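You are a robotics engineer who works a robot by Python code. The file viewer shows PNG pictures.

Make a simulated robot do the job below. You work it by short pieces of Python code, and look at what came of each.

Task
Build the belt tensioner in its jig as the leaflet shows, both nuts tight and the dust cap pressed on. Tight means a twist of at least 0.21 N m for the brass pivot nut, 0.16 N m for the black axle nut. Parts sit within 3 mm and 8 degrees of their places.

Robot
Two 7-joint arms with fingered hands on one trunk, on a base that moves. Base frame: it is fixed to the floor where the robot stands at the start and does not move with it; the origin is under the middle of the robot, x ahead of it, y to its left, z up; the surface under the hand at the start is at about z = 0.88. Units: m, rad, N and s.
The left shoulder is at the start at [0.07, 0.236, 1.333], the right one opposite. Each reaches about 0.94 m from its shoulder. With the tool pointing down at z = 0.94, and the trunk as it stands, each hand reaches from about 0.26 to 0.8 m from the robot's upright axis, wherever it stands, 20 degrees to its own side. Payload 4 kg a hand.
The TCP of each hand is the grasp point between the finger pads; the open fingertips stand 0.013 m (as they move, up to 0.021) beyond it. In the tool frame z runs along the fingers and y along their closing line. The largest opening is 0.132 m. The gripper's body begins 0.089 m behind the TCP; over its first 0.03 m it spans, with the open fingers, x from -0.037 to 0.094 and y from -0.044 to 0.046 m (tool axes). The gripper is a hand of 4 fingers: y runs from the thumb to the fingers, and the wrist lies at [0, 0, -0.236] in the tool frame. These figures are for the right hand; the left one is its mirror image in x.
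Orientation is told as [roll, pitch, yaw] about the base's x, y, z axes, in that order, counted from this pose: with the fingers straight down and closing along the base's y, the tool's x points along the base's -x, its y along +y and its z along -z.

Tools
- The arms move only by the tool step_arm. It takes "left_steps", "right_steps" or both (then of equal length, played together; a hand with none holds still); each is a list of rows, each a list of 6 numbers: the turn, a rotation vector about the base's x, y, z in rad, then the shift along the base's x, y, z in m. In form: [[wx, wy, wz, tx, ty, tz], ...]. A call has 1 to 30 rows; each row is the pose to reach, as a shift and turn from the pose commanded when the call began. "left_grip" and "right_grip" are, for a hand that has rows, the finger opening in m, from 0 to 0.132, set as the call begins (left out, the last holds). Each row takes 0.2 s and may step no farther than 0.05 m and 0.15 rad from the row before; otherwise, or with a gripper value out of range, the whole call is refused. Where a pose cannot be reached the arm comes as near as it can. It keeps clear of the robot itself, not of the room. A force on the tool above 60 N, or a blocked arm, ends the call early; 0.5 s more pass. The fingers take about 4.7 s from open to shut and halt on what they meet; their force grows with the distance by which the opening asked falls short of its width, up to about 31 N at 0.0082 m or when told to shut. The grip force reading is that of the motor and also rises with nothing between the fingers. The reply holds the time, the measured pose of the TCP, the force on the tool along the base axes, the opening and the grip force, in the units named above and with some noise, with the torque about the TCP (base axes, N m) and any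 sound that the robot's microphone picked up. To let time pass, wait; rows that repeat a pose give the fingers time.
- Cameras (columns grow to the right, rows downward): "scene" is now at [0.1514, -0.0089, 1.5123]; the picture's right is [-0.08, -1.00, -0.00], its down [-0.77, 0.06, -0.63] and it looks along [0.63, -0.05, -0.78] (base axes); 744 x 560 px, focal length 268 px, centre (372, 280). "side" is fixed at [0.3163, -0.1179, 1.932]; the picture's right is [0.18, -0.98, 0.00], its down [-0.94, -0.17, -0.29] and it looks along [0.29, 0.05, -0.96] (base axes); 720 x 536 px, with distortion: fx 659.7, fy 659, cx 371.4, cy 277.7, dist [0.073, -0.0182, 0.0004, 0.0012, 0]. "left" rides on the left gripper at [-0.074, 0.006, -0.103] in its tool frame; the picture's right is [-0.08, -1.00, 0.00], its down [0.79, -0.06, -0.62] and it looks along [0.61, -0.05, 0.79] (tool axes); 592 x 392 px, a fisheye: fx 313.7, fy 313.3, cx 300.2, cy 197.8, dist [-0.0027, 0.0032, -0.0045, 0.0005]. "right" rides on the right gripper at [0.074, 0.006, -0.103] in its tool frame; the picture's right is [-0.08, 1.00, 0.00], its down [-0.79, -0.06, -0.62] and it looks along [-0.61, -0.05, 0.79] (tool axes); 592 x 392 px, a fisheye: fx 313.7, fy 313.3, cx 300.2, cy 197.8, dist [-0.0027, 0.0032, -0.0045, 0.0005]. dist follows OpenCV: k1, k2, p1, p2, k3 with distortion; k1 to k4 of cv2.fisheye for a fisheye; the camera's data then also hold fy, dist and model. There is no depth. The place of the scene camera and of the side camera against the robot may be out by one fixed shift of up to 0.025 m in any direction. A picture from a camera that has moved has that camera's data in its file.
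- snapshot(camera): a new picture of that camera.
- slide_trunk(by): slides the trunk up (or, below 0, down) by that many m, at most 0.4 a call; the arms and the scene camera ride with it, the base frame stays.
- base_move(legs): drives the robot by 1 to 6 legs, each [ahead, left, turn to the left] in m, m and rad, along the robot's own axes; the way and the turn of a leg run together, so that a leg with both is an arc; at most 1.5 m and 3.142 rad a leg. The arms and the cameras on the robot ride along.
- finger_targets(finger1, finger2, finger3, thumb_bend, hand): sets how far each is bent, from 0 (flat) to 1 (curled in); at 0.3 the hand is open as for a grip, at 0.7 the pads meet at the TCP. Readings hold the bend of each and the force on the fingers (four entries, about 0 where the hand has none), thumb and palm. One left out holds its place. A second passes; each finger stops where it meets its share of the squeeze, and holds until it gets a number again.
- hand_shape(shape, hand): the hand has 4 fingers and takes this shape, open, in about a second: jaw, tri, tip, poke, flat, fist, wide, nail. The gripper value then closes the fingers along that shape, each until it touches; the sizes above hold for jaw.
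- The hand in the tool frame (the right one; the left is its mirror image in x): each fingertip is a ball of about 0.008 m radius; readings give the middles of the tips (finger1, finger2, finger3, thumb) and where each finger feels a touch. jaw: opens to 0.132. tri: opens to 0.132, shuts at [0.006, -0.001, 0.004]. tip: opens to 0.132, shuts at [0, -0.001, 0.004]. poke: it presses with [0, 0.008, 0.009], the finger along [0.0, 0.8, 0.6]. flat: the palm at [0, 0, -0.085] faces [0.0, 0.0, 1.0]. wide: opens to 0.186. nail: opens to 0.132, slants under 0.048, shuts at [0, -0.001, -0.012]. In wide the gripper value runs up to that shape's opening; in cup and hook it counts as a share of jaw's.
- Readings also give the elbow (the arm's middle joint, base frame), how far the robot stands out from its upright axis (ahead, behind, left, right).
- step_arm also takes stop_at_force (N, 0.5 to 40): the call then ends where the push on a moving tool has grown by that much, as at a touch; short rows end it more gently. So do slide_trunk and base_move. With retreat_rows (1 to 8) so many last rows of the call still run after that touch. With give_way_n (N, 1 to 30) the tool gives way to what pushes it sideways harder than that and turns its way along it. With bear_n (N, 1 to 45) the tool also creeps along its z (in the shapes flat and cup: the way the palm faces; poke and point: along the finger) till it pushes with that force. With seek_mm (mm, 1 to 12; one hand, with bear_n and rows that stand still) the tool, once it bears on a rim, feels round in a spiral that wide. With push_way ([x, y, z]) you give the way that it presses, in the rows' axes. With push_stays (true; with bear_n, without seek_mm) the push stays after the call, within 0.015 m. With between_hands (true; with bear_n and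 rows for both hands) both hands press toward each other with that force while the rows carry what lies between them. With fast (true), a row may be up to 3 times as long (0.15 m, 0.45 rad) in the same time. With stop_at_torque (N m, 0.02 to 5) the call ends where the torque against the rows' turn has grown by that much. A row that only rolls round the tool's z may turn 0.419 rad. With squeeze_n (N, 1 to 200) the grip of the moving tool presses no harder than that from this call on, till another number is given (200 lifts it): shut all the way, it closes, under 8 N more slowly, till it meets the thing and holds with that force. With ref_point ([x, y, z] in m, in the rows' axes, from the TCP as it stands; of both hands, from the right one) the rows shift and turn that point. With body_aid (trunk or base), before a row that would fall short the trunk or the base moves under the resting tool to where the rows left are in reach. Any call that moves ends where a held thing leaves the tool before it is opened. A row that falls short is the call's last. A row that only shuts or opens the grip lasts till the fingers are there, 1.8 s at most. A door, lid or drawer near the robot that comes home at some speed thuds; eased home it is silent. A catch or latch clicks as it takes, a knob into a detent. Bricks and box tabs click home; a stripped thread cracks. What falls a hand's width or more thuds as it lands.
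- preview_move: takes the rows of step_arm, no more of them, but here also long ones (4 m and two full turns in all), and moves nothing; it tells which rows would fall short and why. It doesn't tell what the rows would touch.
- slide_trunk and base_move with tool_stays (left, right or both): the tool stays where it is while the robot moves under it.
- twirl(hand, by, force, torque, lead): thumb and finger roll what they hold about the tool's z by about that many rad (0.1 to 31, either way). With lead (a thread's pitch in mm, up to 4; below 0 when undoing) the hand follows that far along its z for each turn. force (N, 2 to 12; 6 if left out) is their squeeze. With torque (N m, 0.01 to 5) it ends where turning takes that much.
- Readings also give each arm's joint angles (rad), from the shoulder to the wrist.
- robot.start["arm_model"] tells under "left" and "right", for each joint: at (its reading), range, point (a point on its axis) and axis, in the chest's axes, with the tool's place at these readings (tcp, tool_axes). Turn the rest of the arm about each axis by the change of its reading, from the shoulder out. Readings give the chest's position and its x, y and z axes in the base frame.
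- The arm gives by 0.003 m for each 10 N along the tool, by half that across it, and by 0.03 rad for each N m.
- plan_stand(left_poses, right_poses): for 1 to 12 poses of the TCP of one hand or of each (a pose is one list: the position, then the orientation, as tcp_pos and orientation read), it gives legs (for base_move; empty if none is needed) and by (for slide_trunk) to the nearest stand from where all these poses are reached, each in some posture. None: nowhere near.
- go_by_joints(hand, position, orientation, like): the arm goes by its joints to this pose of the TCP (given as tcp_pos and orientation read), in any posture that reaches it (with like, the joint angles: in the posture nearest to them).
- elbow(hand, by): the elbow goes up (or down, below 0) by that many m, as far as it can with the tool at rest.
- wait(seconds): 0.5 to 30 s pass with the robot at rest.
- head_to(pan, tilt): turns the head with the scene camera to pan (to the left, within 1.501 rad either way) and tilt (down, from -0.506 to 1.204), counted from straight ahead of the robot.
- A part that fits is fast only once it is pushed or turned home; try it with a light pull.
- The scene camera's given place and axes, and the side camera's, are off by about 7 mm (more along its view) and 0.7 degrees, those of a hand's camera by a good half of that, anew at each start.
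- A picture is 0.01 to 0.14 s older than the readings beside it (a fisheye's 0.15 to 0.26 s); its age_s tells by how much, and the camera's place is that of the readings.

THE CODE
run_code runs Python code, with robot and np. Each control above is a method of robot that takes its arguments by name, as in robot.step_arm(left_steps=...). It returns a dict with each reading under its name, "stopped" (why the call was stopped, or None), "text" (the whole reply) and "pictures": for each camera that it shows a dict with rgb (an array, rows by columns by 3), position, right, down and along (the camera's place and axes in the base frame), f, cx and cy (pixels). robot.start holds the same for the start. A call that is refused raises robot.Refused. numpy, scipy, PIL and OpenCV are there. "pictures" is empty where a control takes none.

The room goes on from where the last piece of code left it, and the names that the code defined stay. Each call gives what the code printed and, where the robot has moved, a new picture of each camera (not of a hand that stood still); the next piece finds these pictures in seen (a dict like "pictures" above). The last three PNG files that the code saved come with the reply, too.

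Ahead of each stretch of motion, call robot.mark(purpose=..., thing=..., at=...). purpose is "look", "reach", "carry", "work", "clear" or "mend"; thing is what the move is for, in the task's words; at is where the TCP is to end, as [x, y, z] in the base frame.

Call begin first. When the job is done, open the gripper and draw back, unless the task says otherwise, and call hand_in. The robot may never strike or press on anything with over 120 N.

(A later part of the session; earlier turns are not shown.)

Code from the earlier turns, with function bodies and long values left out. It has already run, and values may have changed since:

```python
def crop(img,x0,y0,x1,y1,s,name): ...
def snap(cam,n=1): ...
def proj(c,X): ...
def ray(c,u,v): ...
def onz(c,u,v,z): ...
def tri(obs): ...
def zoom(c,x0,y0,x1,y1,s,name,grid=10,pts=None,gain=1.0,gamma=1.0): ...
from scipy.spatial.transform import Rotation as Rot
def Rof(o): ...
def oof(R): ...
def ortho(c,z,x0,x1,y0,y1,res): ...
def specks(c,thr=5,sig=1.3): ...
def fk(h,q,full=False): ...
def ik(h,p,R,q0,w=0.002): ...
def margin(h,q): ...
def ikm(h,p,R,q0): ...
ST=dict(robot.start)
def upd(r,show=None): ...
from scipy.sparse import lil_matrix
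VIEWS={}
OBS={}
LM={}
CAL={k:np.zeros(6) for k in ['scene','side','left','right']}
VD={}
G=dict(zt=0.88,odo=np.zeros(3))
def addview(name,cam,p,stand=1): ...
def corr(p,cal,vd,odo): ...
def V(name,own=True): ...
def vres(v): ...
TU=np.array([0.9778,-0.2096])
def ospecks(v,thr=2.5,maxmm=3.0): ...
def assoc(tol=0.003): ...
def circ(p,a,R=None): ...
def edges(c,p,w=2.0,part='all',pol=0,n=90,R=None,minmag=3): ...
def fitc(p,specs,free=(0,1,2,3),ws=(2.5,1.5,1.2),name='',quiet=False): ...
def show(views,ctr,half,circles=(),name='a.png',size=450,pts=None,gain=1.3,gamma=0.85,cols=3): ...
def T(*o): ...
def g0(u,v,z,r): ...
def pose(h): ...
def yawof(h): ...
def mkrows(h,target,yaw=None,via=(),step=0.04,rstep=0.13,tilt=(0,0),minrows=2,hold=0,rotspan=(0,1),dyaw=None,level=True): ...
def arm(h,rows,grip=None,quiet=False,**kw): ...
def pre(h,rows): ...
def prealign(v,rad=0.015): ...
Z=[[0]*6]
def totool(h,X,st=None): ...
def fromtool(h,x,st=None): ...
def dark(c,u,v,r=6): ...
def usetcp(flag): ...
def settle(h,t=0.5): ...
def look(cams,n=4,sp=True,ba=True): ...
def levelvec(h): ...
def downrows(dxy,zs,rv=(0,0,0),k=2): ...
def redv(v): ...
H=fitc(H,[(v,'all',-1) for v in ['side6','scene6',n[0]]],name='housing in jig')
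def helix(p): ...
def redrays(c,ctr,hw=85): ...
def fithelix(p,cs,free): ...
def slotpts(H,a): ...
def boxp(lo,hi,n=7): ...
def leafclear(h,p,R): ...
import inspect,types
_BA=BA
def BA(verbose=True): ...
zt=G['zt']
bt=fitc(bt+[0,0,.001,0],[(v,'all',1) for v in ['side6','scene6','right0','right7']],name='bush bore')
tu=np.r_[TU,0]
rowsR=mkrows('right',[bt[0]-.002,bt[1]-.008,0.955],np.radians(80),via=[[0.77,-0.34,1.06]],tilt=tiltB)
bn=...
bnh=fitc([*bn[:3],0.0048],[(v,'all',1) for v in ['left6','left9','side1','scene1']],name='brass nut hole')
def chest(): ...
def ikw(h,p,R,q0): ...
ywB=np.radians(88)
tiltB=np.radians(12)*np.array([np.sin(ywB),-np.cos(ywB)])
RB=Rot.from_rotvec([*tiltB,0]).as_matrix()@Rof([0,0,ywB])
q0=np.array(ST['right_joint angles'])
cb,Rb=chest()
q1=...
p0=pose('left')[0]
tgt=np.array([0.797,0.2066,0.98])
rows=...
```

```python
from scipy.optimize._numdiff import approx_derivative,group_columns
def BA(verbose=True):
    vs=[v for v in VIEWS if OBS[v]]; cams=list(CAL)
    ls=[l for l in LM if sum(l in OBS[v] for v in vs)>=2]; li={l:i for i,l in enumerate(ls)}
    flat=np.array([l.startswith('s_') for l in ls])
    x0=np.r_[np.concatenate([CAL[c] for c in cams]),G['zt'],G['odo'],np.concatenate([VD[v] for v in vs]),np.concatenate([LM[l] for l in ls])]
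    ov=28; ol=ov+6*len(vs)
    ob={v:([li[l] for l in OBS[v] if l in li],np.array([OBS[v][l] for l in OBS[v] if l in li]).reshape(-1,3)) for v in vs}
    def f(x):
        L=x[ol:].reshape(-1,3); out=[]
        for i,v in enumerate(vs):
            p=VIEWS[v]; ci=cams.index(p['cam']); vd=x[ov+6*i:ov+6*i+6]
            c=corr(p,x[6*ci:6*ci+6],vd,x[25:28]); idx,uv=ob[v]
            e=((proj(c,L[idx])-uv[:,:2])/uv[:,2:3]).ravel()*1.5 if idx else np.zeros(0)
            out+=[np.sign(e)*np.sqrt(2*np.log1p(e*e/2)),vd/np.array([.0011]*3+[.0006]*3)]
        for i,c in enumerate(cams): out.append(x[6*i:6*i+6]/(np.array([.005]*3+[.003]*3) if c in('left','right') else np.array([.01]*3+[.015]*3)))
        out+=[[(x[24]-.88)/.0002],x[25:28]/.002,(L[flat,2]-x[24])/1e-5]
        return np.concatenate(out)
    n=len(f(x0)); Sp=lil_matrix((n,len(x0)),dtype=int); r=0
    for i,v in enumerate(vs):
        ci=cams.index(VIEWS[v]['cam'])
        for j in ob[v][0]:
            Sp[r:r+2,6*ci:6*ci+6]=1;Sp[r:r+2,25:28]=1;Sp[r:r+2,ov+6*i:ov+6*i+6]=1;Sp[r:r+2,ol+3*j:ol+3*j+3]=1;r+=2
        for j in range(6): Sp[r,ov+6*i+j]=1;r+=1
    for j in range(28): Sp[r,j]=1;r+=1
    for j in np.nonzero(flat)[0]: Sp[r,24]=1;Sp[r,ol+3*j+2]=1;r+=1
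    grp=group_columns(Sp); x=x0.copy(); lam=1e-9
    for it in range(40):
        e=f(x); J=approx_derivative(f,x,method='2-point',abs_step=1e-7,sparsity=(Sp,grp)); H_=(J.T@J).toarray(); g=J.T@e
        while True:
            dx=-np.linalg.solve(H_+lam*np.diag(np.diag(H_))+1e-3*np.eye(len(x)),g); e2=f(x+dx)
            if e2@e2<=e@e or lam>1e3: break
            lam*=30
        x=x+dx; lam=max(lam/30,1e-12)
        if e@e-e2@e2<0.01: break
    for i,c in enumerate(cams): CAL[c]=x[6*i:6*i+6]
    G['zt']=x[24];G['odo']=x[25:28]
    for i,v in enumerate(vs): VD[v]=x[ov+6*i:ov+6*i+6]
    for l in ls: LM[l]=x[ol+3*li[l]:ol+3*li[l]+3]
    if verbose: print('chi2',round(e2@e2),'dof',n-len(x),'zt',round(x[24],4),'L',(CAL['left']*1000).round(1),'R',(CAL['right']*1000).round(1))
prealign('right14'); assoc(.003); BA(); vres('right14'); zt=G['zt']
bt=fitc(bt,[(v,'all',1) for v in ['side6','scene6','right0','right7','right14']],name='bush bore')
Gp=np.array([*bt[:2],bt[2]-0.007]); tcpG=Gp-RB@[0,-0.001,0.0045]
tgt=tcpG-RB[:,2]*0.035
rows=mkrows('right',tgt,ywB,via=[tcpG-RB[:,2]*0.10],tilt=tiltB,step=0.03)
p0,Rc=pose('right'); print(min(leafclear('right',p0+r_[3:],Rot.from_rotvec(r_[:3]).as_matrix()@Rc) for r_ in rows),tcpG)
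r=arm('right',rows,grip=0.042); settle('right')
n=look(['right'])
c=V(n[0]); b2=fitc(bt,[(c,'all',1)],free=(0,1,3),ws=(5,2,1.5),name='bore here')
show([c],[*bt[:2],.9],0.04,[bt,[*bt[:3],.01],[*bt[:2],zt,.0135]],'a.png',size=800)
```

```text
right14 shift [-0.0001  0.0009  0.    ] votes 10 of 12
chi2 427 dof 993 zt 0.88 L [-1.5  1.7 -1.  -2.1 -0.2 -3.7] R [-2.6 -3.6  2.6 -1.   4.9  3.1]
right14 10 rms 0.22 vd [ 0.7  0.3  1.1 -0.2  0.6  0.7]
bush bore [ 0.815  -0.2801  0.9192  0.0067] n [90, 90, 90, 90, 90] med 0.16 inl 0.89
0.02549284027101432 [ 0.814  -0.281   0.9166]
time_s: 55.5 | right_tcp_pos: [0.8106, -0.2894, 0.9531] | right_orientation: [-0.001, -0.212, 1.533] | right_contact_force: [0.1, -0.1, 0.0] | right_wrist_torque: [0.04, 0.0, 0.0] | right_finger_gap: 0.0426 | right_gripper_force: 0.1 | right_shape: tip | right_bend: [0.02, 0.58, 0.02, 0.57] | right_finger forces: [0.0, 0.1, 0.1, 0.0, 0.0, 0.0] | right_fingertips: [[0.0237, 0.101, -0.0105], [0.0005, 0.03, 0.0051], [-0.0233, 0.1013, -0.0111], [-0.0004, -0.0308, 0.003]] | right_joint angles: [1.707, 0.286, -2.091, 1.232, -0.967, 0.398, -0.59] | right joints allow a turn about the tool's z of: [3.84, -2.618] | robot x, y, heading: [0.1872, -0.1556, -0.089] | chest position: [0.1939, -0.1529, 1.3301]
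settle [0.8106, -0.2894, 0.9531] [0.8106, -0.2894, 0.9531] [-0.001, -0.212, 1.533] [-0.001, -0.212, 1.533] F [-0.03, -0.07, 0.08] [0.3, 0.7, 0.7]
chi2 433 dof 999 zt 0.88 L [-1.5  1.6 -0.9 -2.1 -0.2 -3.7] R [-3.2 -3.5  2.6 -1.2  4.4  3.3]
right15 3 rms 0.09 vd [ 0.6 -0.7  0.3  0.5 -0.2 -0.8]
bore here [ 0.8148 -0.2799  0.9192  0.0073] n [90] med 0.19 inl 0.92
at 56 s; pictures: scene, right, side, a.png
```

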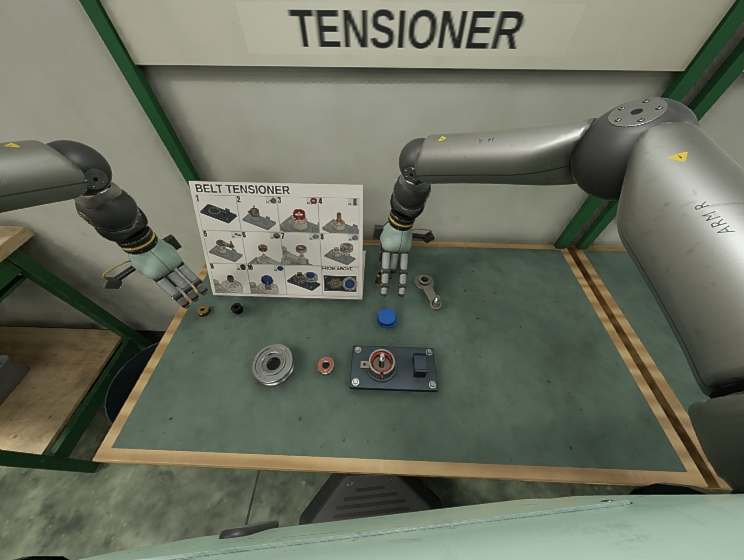

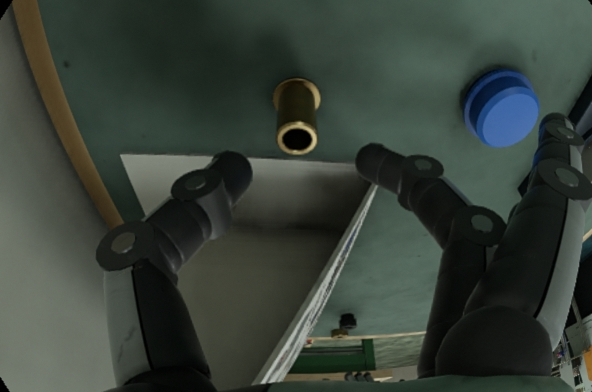

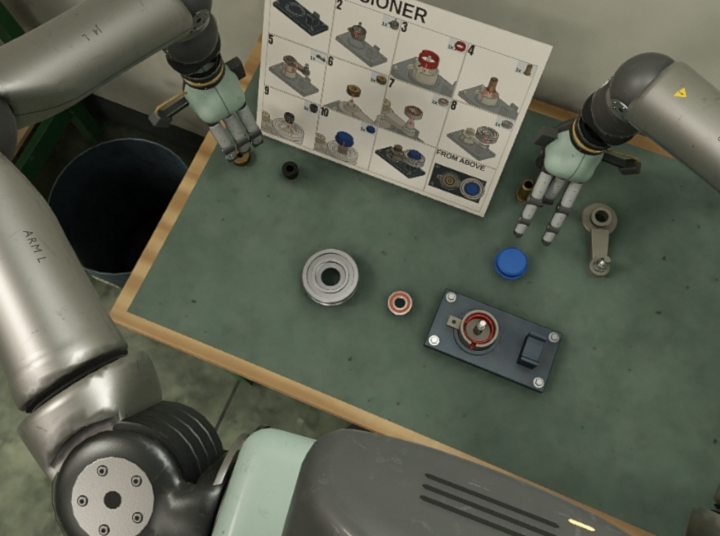

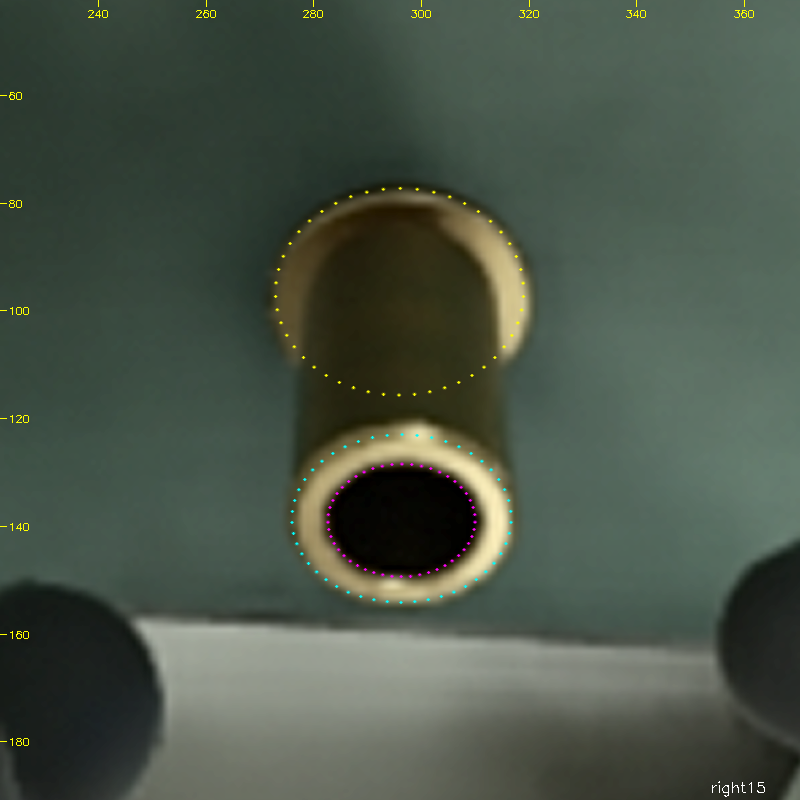

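```python
tgt=tcpG+[-0.0004,0.0002,0.0003]
r=arm('right',mkrows('right',tgt,ywB,tilt=tiltB,step=0.015,level=False,dyaw=0))
err=totool('right',Gp); print('bush grip point in tool',err)
n=look(['right'],sp=False); c=V(n[0],False)
b2=fitc([*bt[:3],.0073],[(c,'all',1)],free=(0,1),ws=(6,3,1.5),name='bore here'); e2=totool('right',b2[:3]-[0,0,.007]); print(e2)
zoom(c,180,70,420,250,5,'a.png',grid=20,gain=2,gamma=.7,pts=proj(c,fromtool('right',ST['right_fingertips'])))
if abs(err[0])<0.002 and abs(e2[0])<0.002:
    r=arm('right',Z*2,grip=0.0,squeeze_n=8)
    n=look(['right'])
    zoom(V(n[0]),180,70,420,250,5,'b.png',grid=20,gain=2,gamma=.7)
```

```text
time_s: 57.1 | right_tcp_pos: [0.8139, -0.2798, 0.9172] | right_orientation: [0.004, -0.203, 1.536] | right_contact_force: [-0.1, 0.5, 0.1] | right_wrist_torque: [-0.01, 0.04, 0.01] | right_finger_gap: 0.0426 | right_gripper_force: 0.0 | right_shape: tip | right_bend: [0.01, 0.58, 0.01, 0.57] | right_finger forces: [0.0, 0.1, 0.1, 0.0, 0.0, 0.1] | right_fingertips: [[0.0235, 0.1032, -0.0121], [0.0005, 0.03, 0.0051], [-0.0231, 0.1031, -0.0115], [-0.0004, -0.0308, 0.003]] | right_joint angles: [1.639, 0.232, -2.108, 1.155, -0.935, 0.384, -0.602] | right joints allow a turn about the tool's z of: [4.014, -2.618] | robot x, y, heading: [0.1872, -0.1556, -0.089] | chest position: [0.1935, -0.1522, 1.3314]
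bush grip point in tool [ 0.0012 -0.0011  0.0048]
['right16']
bore here [ 0.8153 -0.2816  0.9192  0.0073] n [84] med 0.25 inl 0.75
[ 0.0028 -0.0014  0.0045]
at 57 s; pictures: scene, right, side, a.png
```

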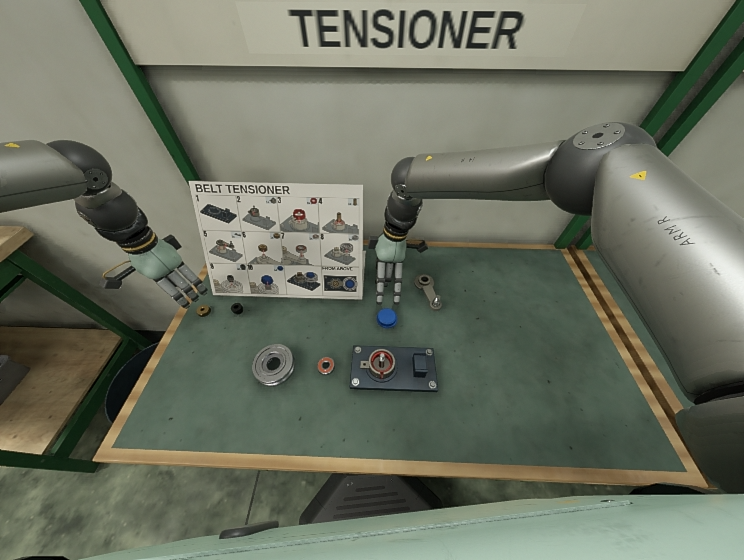

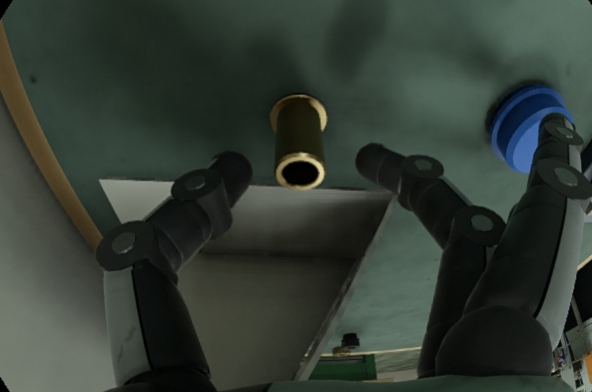

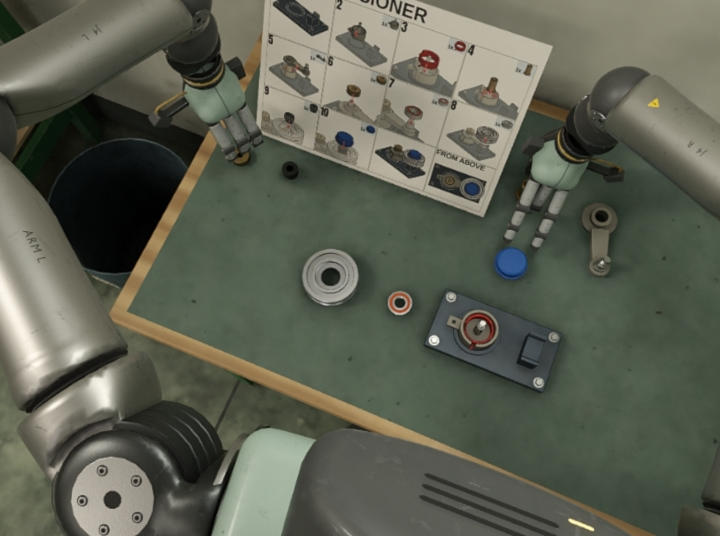

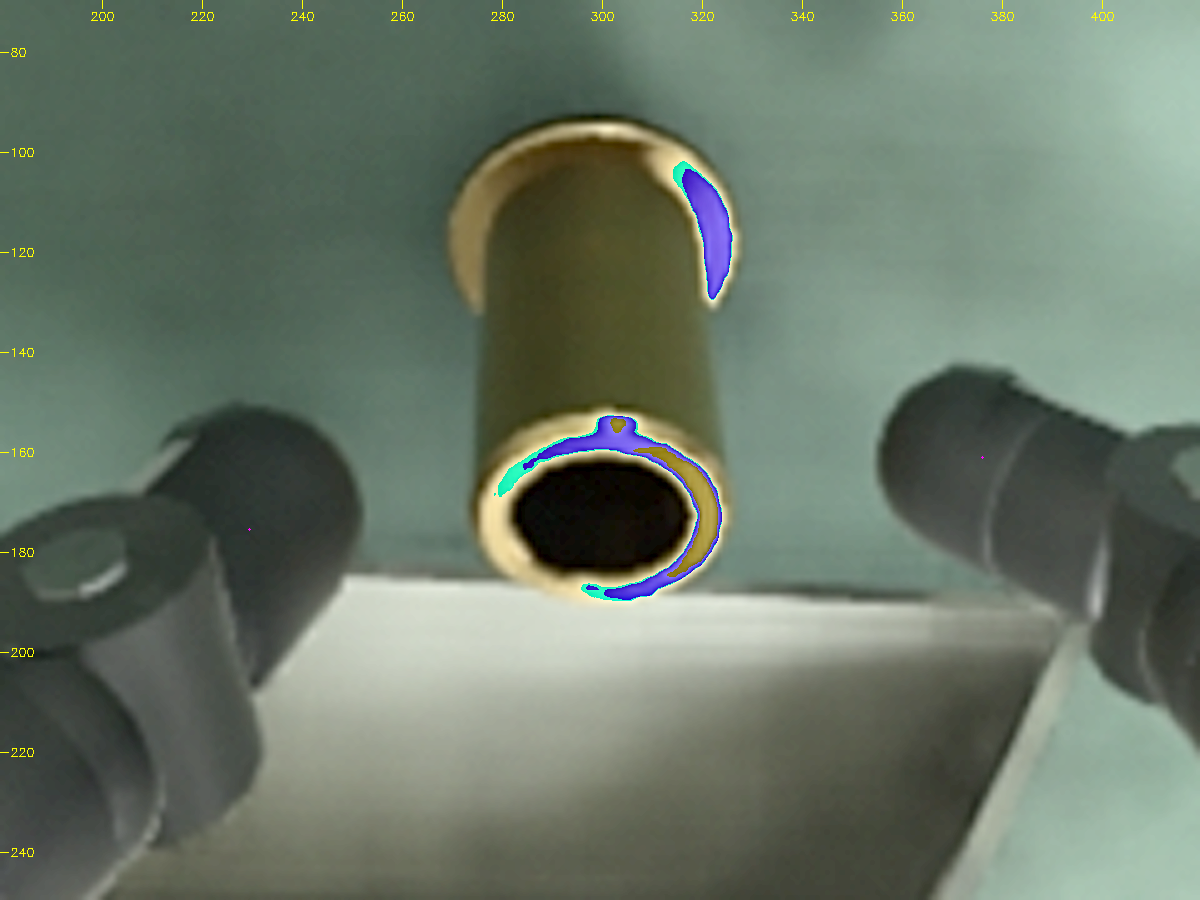

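```python
c15=V('right15')
ob=fitc([*bt[:3],.01],[(c15,'far',-1)],free=(0,1,3),name='outer15'); fb=fitc([*bt[:2],zt,.014],[(c15,'near',-1)],free=(3,),name='flange15')
o16=fitc([*b2[:3],ob[3]],[(c,[(-20,200)],-1)],free=(0,1,2),name='outer16')
d=-RB[:,0]*-0.0015
r=arm('right',[[0,0,0,d[0],d[1],0]]*3,grip=0.0,squeeze_n=8)
n=look(['right'])
zoom(V(n[0]),180,70,420,250,5,'b.png',grid=20,gain=1.6,gamma=.7)
```

```text
outer15 [ 0.8148 -0.2796  0.9192  0.0097] n [45] med 0.11 inl 1.0
flange15 [ 0.815  -0.2801  0.88    0.0133] n [45] med 0.2 inl 0.98
outer16 [ 0.8155 -0.2789  0.9165  0.0097] n [47] med 0.15 inl 0.96
time_s: 58.2 | right_tcp_pos: [0.8129, -0.2807, 0.916] | right_orientation: [0.004, -0.203, 1.534] | right_contact_force: [0.3, -0.1, -0.5] | right_mean force: [0.05, -0.2, 0.03] | right_wrist_torque: [-0.01, -0.01, 0.01] | right_finger_gap: 0.0207 | right_gripper_force: 0.0 | right_shape: tip | right_bend: [0.01, 0.64, 0.01, 0.63] | right_finger forces: [0.0, 0.0, 0.0, 0.0, 0.4, 0.0] | right_fingertips: [[0.0235, 0.1032, -0.0121], [0.0003, 0.0174, 0.0048], [-0.0231, 0.1031, -0.0115], [-0.0008, -0.0216, 0.0028]] | right_touch: [-, -, -, [-0.0003, -0.011, 0.0033]] | right_joint angles: [1.639, 0.236, -2.11, 1.155, -0.935, 0.384, -0.604] | right joints allow a turn about the tool's z of: [4.014, -2.618] | robot x, y, heading: [0.1872, -0.1556, -0.089] | chest position: [0.1935, -0.1521, 1.3314]
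chi2 447 dof 1009 zt 0.88 L [-1.5  1.6 -0.9 -2.1 -0.2 -3.8] R [-3.1 -3.5  2.6 -1.4  4.5  3. ]
right17 3 rms 0.4 vd [ 0.2 -0.2 -0.2  0.8 -0.5  0.7]
at 58 s; pictures: scene, right, side, b.png
```

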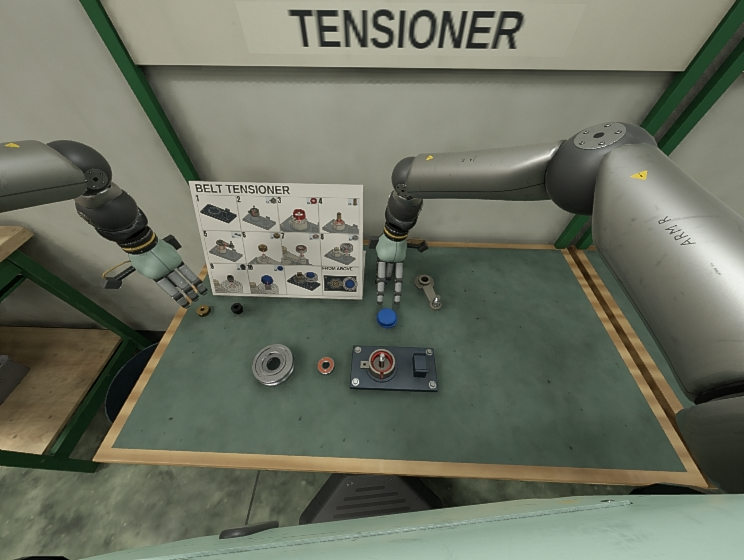

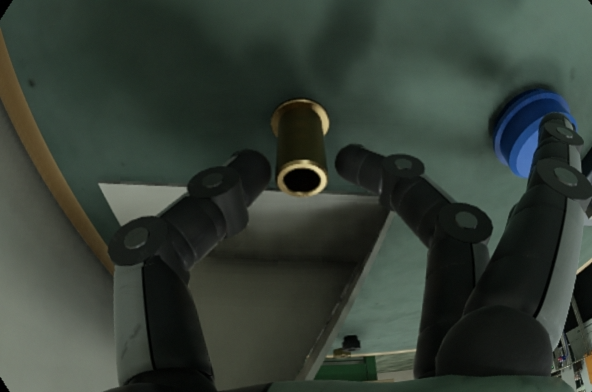

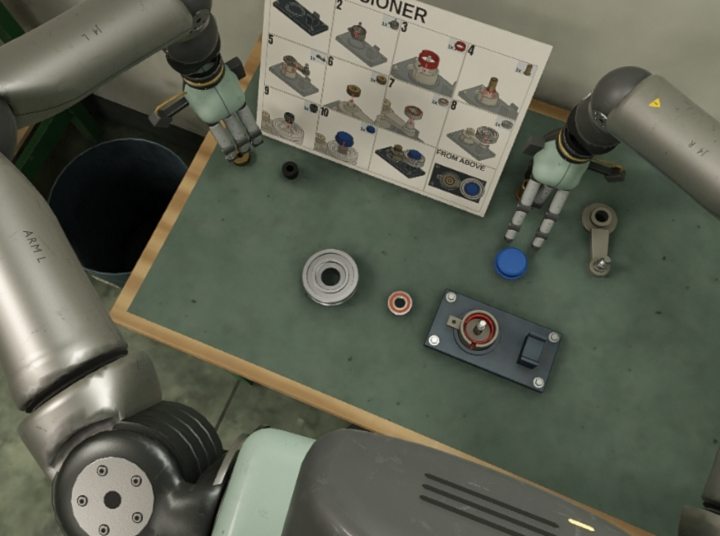

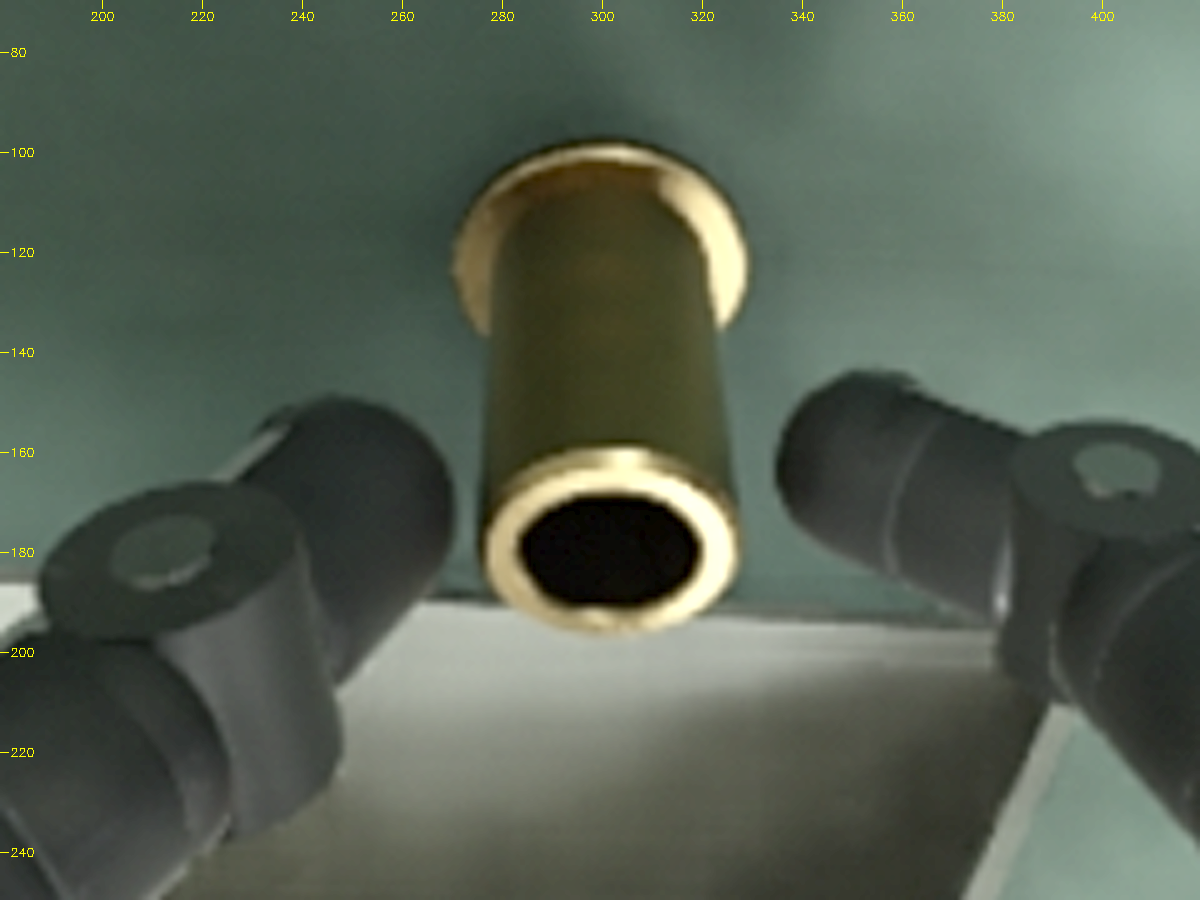

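```python
r=upd(robot.wait(seconds=1.0),'right')
n=look(['right'])
zoom(V(n[0]),180,70,420,250,5,'b.png',grid=20,gain=1.6,gamma=.7)
```

```text
time_s: 59.2 | right_tcp_pos: [0.8128, -0.2807, 0.9159] | right_orientation: [0.004, -0.203, 1.534] | right_contact_force: [0.2, 0.5, 0.1] | right_mean force: [0.04, -0.21, -0.06] | right_wrist_torque: [-0.02, 0.0, 0.01] | right_finger_gap: 0.0172 | right_gripper_force: 7.4 | right_shape: tip | right_bend: [0.13, 0.66, 0.13, 0.64] | right_finger forces: [0.0, 6.6, 0.0, 0.0, 6.7, 0.1] | right_fingertips: [[0.0227, 0.0904, -0.0027], [0.0002, 0.0147, 0.005], [-0.0232, 0.0906, -0.0036], [0.0004, -0.0185, 0.003]] | right_touch: [-, [-0.0008, 0.0084, 0.0051], -, [-0.0003, -0.0108, 0.0027]] | right_joint angles: [1.639, 0.236, -2.11, 1.155, -0.935, 0.384, -0.604] | robot x, y, heading: [0.1872, -0.1556, -0.089] | chest position: [0.1934, -0.1522, 1.3314]
chi2 454 dof 1017 zt 0.88 L [-1.5  1.5 -0.8 -2.1 -0.3 -3.8] R [-3.1 -3.7  2.6 -1.6  4.5  2.7]
right18 4 rms 0.14 vd [ 0.3 -0.1 -0.5  0.7 -0.5  0.6]
at 59 s; pictures: scene, right, side, b.png
```

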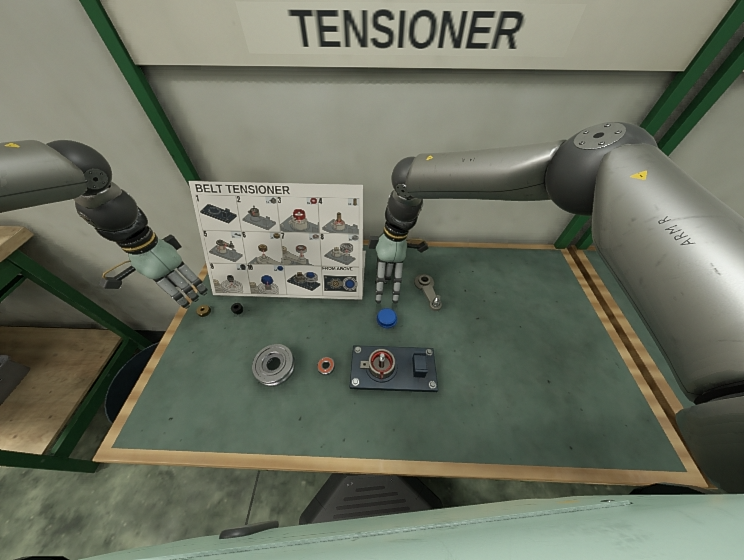

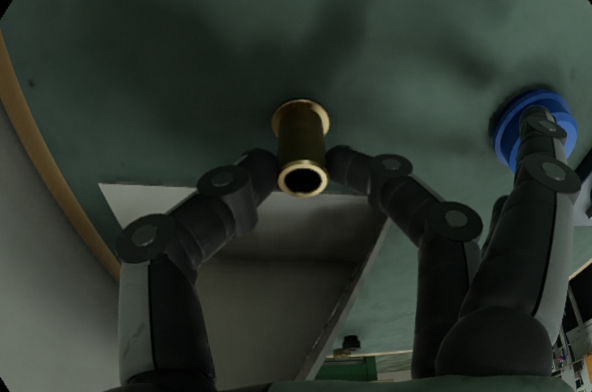

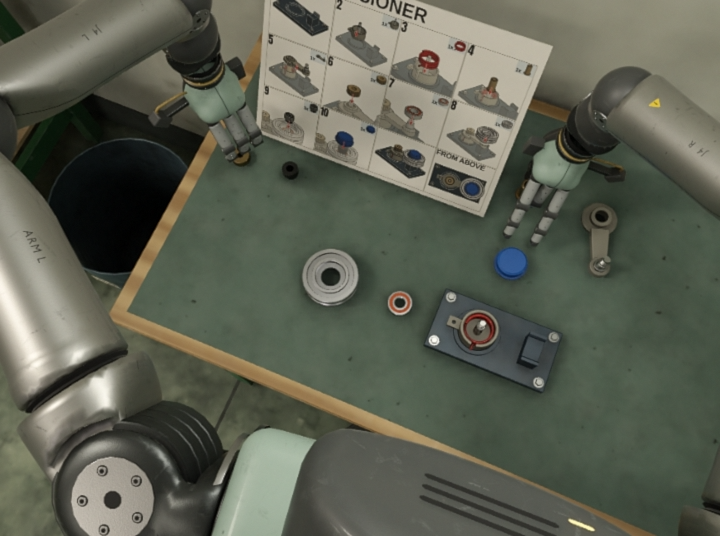

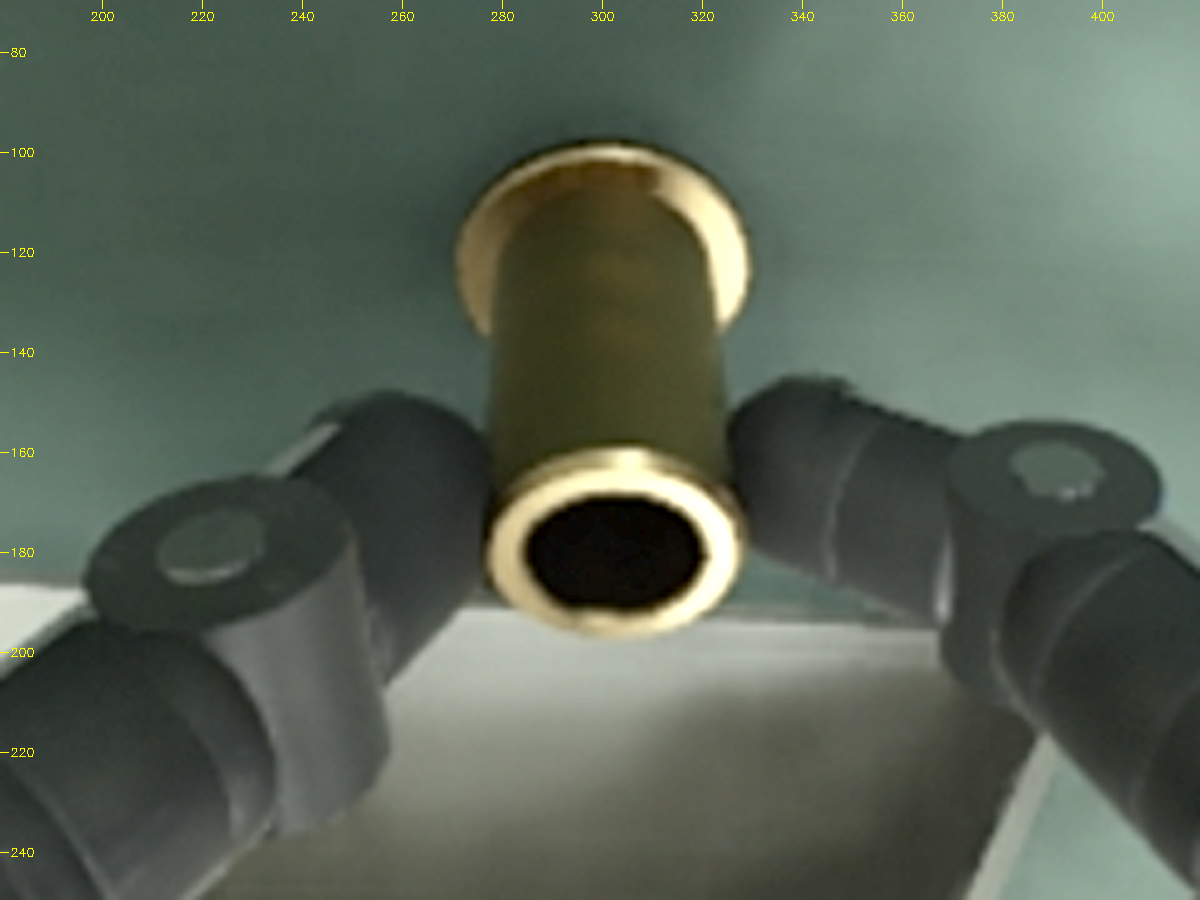

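```python
def bushfit(c,g):
    o=fitc([*g[:3],.0097],[(c,[(-20,200)],-1)],free=(0,1),ws=(5,2,1.5),quiet=True)
    b=fitc([*o[:3],.0073],[(c,'all',1)],free=(0,1),ws=(3,2,1.5),quiet=True)
    f=fitc([*o[:2],g[2]-.0392,.0133],[(c,'near',-1)],free=(0,1),ws=(4,2,1.5),quiet=True)
    print('top',o,'bore',b,'flange',f); return o,b,f
c=V('right18',False); o,b,f=bushfit(c,[*bt[:2],0.9192-VD['right18'][5]])
btool=totool('right',o); ftool=totool('right',f); Rpick=pose('right')[1]; print(btool,ftool)
H=fitc([*H[:2],0.9233,.029],[(v,'all',-1) for v in ['side14','scene14','right7','left13']],name='rim')
st=fitc([*H[:2],0.957,.0042],[('left10','far',-1),('left11','far',-1),('left13','far',-1),('side14','all',-1)],free=(0,1,2),name='stud')
p0,Rc=pose('right'); tgt=np.r_[st[:2],st[2]+0.010]-Rc@ftool
rows=mkrows('right',tgt,via=[p0+[0,-.004,.04],p0+[-.03,-.02,.11],tgt+[.02,-.005,.03]],level=False,dyaw=0)
print(min(leafclear('right',p0+r_[3:],Rc) for r_ in rows)); pre('right',rows); print((np.array(rows)[:,3:]+p0))
robot.mark(purpose='carry',thing='the brass bush',at=[float(tgt[0]),float(tgt[1]),0.938])
r=arm('right',rows); settle('right'); print(tgt)
n=look(['right','scene'])
c=V(n[0]); o,b,f=bushfit(c,fromtool('right',btool)+VD[n[0]][3:])
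show([c,n[1]],[*st[:2],.96],0.06,[o,f,st,H,[*f[:2],st[2],.007]],'a.png',size=700)
```

```text
top [ 0.8139 -0.2788  0.9186  0.0097] bore [ 0.8138 -0.2791  0.9186  0.0073] flange [ 0.8141 -0.2794  0.8794  0.0133]
[-0.0024 -0.0011 -0.0022] [ 0.006  -0.0014  0.0361]
rim [ 0.5609 -0.2331  0.9235  0.029 ] n [87, 88, 86, 66] med 0.09 inl 0.96
stud [ 0.5613 -0.2331  0.956   0.0042] n [45, 38, 45, 90] med 0.16 inl 0.84
0.019664518803009113
11 rows: every row is in reach
right fingertips at the last pose, as now bent (base frame): [[0.47, -0.255, 1.001], [0.547, -0.234, 0.998], [0.472, -0.21, 1.011], [0.581, -0.235, 1.0]]
[[ 0.8124 -0.282   0.9281]
 [ 0.8089 -0.2858  0.9552]
 [ 0.7977 -0.2927  0.9911]
 [ 0.7692 -0.2925  1.015 ]
 [ 0.733  -0.2846  1.0246]
 [ 0.6963 -0.2745  1.0285]
 [ 0.6596 -0.2635  1.0296]
 [ 0.6229 -0.2525  1.0278]
 [ 0.5868 -0.2419  1.0205]
 [ 0.566  -0.236   1.0093]
 [ 0.56   -0.2345  1.0026]]
time_s: 62.0 | right_tcp_pos: [0.5619, -0.2355, 1.0044] | right_orientation: [0.004, -0.203, 1.534] | right_contact_force: [0.3, -0.2, -0.7] | right_wrist_torque: [0.0, 0.0, -0.01] | right_finger_gap: 0.0171 | right_gripper_force: 8.0 | right_shape: tip | right_bend: [0.26, 0.66, 0.26, 0.64] | right_finger forces: [0.0, 6.6, 0.0, 0.0, 6.6, 0.1] | right_fingertips: [[0.0233, 0.078, 0.0037], [0.0002, 0.0147, 0.005], [-0.0232, 0.0776, 0.0046], [-0.0005, -0.0183, 0.003]] | right_touch: [-, [-0.0002, 0.0107, 0.0052], -, [0.0002, -0.0108, 0.0033]] | right_joint angles: [1.836, 0.511, -1.943, 2.248, -1.038, 0.017, 0.082] | right joints allow a turn about the tool's z of: [2.967, -3.142] | robot x, y, heading: [0.1872, -0.1556, -0.089] | chest position: [0.1918, -0.1534, 1.3294]
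settle [0.5619, -0.2355, 1.0044] [0.5621, -0.2354, 1.0044] [0.004, -0.203, 1.534] [0.004, -0.203, 1.534] F [0.26, -0.03, -0.83] [0.4, 0.6, -1.3]
[ 0.56   -0.2345  1.0026]
chi2 488 dof 1115 zt 0.88 L [-1.5  1.7 -1.  -2.1 -0.2 -3.8] R [-3.3 -3.2  2.5 -1.8  4.4  2.9]
right19 5 rms 0.09 vd [ 0.2 -0.1  0.4  0.3  0.5 -0.9]
scene19 44 rms 0.13 vd [-0.   0.3  0.1 -0.  -0.   0. ]
top [ 0.5633 -0.2334  1.0062  0.0097] bore [ 0.5632 -0.2335  1.0062  0.0073] flange [ 0.5642 -0.2337  0.967   0.0133]
at 63 s; pictures: scene, right, side, a.png
```

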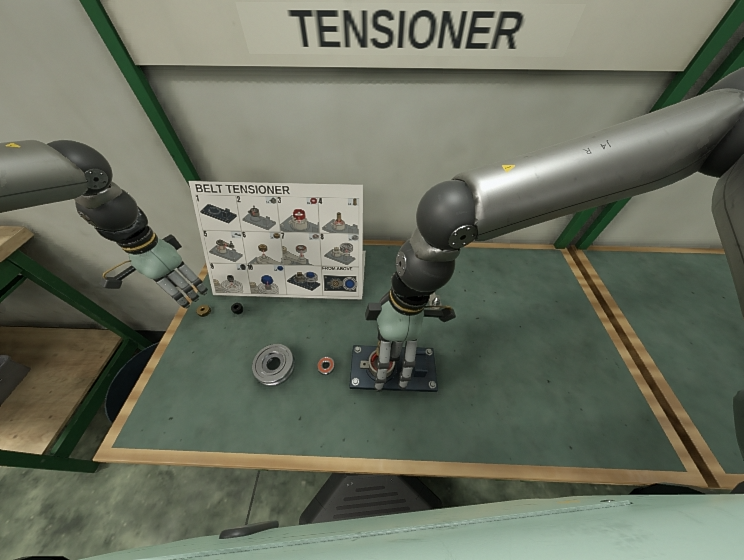

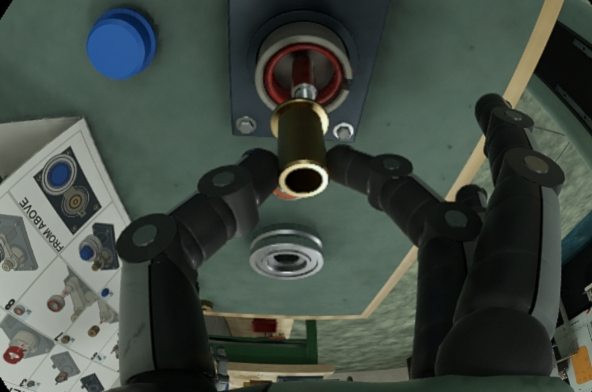

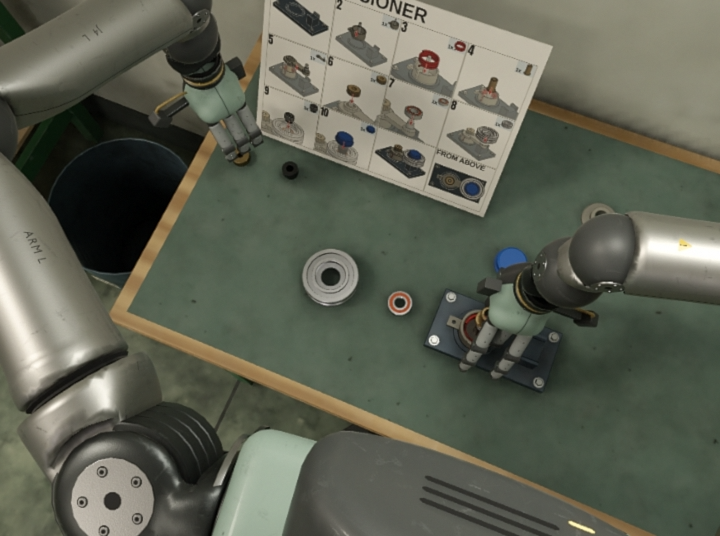

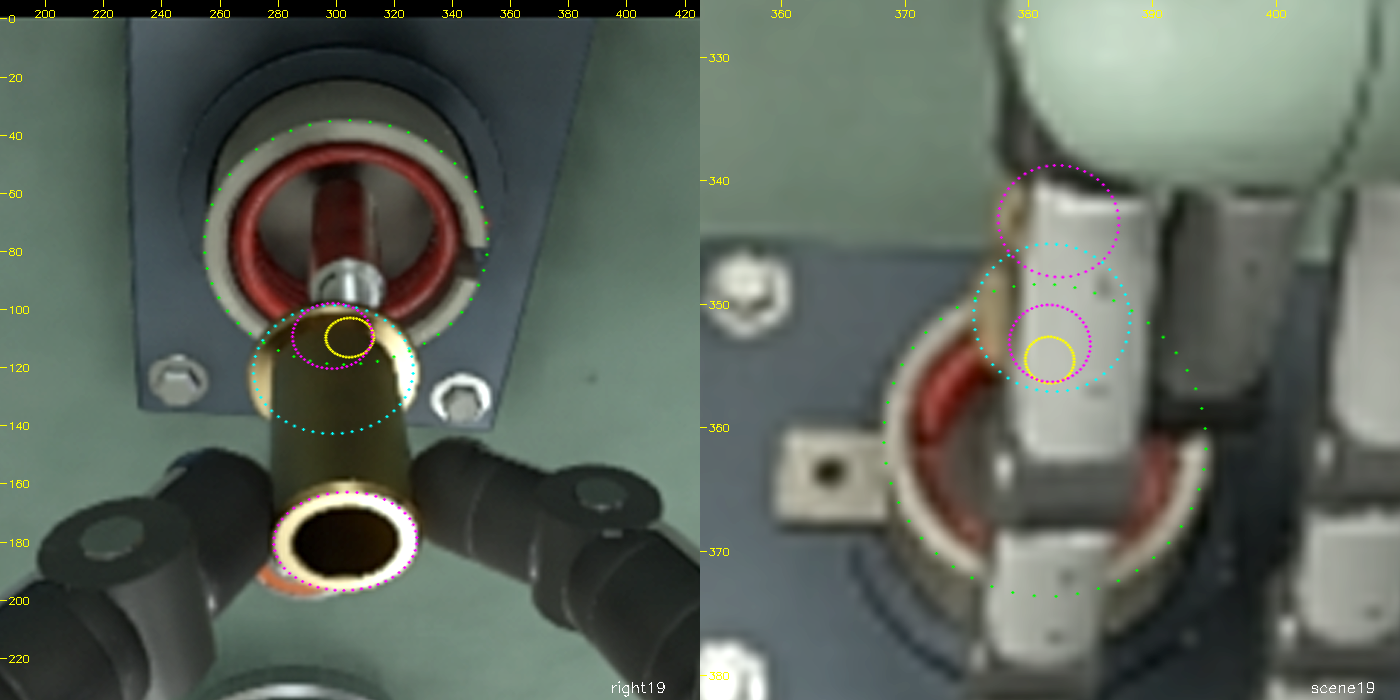

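```python
print(ST['right_bend'],ST['right_fingertips'])
Hh=fitc(H,[(c,[(180,380)],-1)],free=(0,1),name='rim here')
want=pose('right')[0][:2]+[-0.0025,0.0006]
r=arm('right',downrows([-0.0020,0.0005],[.003,.006,.008])); print(want)
```

```text
[0.26, 0.66, 0.26, 0.64] [[0.0233, 0.078, 0.0037], [0.0002, 0.0147, 0.005], [-0.0232, 0.0776, 0.0046], [-0.0005, -0.0183, 0.003]]
rim here [ 0.5611 -0.2332  0.9235  0.029 ] n [50] med 0.22 inl 0.88
time_s: 63.5 | right_tcp_pos: [0.5593, -0.2351, 0.9953] | right_orientation: [0.004, -0.203, 1.534] | right_contact_force: [0.0, 0.7, -1.6] | right_wrist_torque: [-0.03, 0.0, -0.01] | right_finger_gap: 0.0171 | right_gripper_force: 7.8 | right_shape: tip | right_bend: [0.26, 0.66, 0.26, 0.64] | right_finger forces: [0.0, 6.7, 0.1, 0.0, 6.6, 0.1] | right_fingertips: [[0.0233, 0.078, 0.0037], [0.0002, 0.0147, 0.005], [-0.0232, 0.0776, 0.0046], [-0.0005, -0.0183, 0.003]] | right_touch: [-, [-0.0002, 0.0101, 0.005], -, [0.0, -0.0111, 0.0044]] | right_joint angles: [1.817, 0.504, -1.951, 2.25, -1.033, -0.009, 0.08] | right joints allow a turn about the tool's z of: [2.967, -3.142] | robot x, y, heading: [0.1872, -0.1556, -0.089] | chest position: [0.1918, -0.1533, 1.3294]
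[ 0.5596 -0.2348]
at 64 s; pictures: scene, right, side
```

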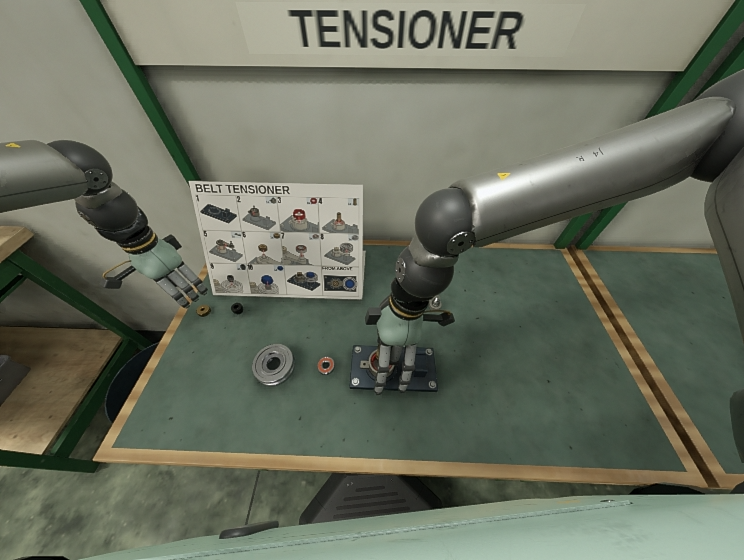

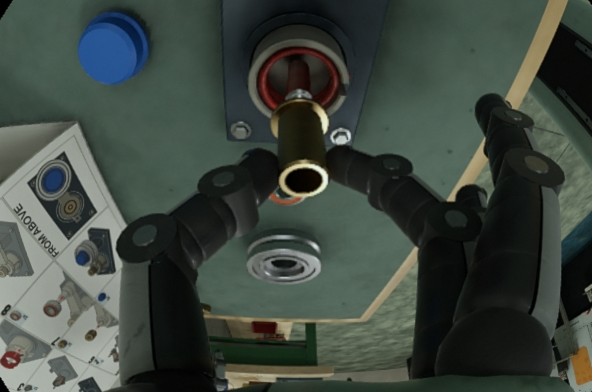

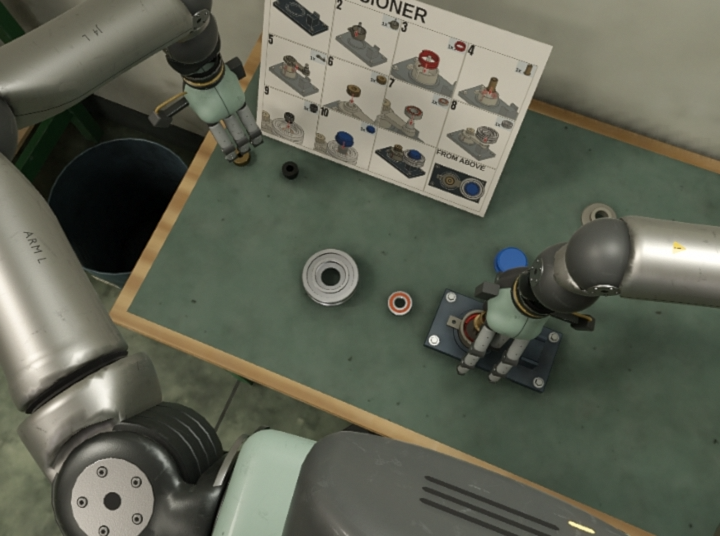

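```python
zs=[.002,.005,.009,.013,.016,.018,.020,.023,.027,.032,.037,.042,.046,.050,.052,.054,.0555,.057,.058,.059,.060]
r=arm('right',downrows([0.0002,0.0003],zs),stop_at_force=4)
n=look(['right'],sp=False); zoom(V(n[0]),180,50,420,250,5,'b.png',grid=20,gain=1.6,gamma=.7)
```

```text
time_s: 68.1 | right_tcp_pos: [0.5593, -0.235, 0.9405] | right_orientation: [0.004, -0.203, 1.534] | right_contact_force: [0.5, -0.3, 0.8] | right_wrist_torque: [0.0, 0.01, 0.01] | right_finger_gap: 0.0167 | right_gripper_force: 8.2 | right_shape: tip | right_bend: [0.26, 0.66, 0.26, 0.64] | right_finger forces: [0.0, 7.4, 0.1, 0.1, 7.4, 0.0] | right_fingertips: [[0.0233, 0.078, 0.0037], [0.0002, 0.0147, 0.005], [-0.0232, 0.0776, 0.0046], [-0.0005, -0.0183, 0.003]] | right_touch: [-, [-0.0001, 0.0115, 0.0046], -, [-0.0004, -0.0103, 0.0035]] | right_joint angles: [1.702, 0.476, -2.032, 2.178, -0.969, -0.127, -0.002] | right joints allow a turn about the tool's z of: [3.142, -3.142] | robot x, y, heading: [0.1871, -0.1556, -0.089] | chest position: [0.1923, -0.1534, 1.3305] | stopped in row 20 (right hand): the force on the tool changed by as much as was asked; the commanded pose now lies on the row's line, as far along as the tool got
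['right20']
at 68 s; pictures: scene, right, side, b.png
```

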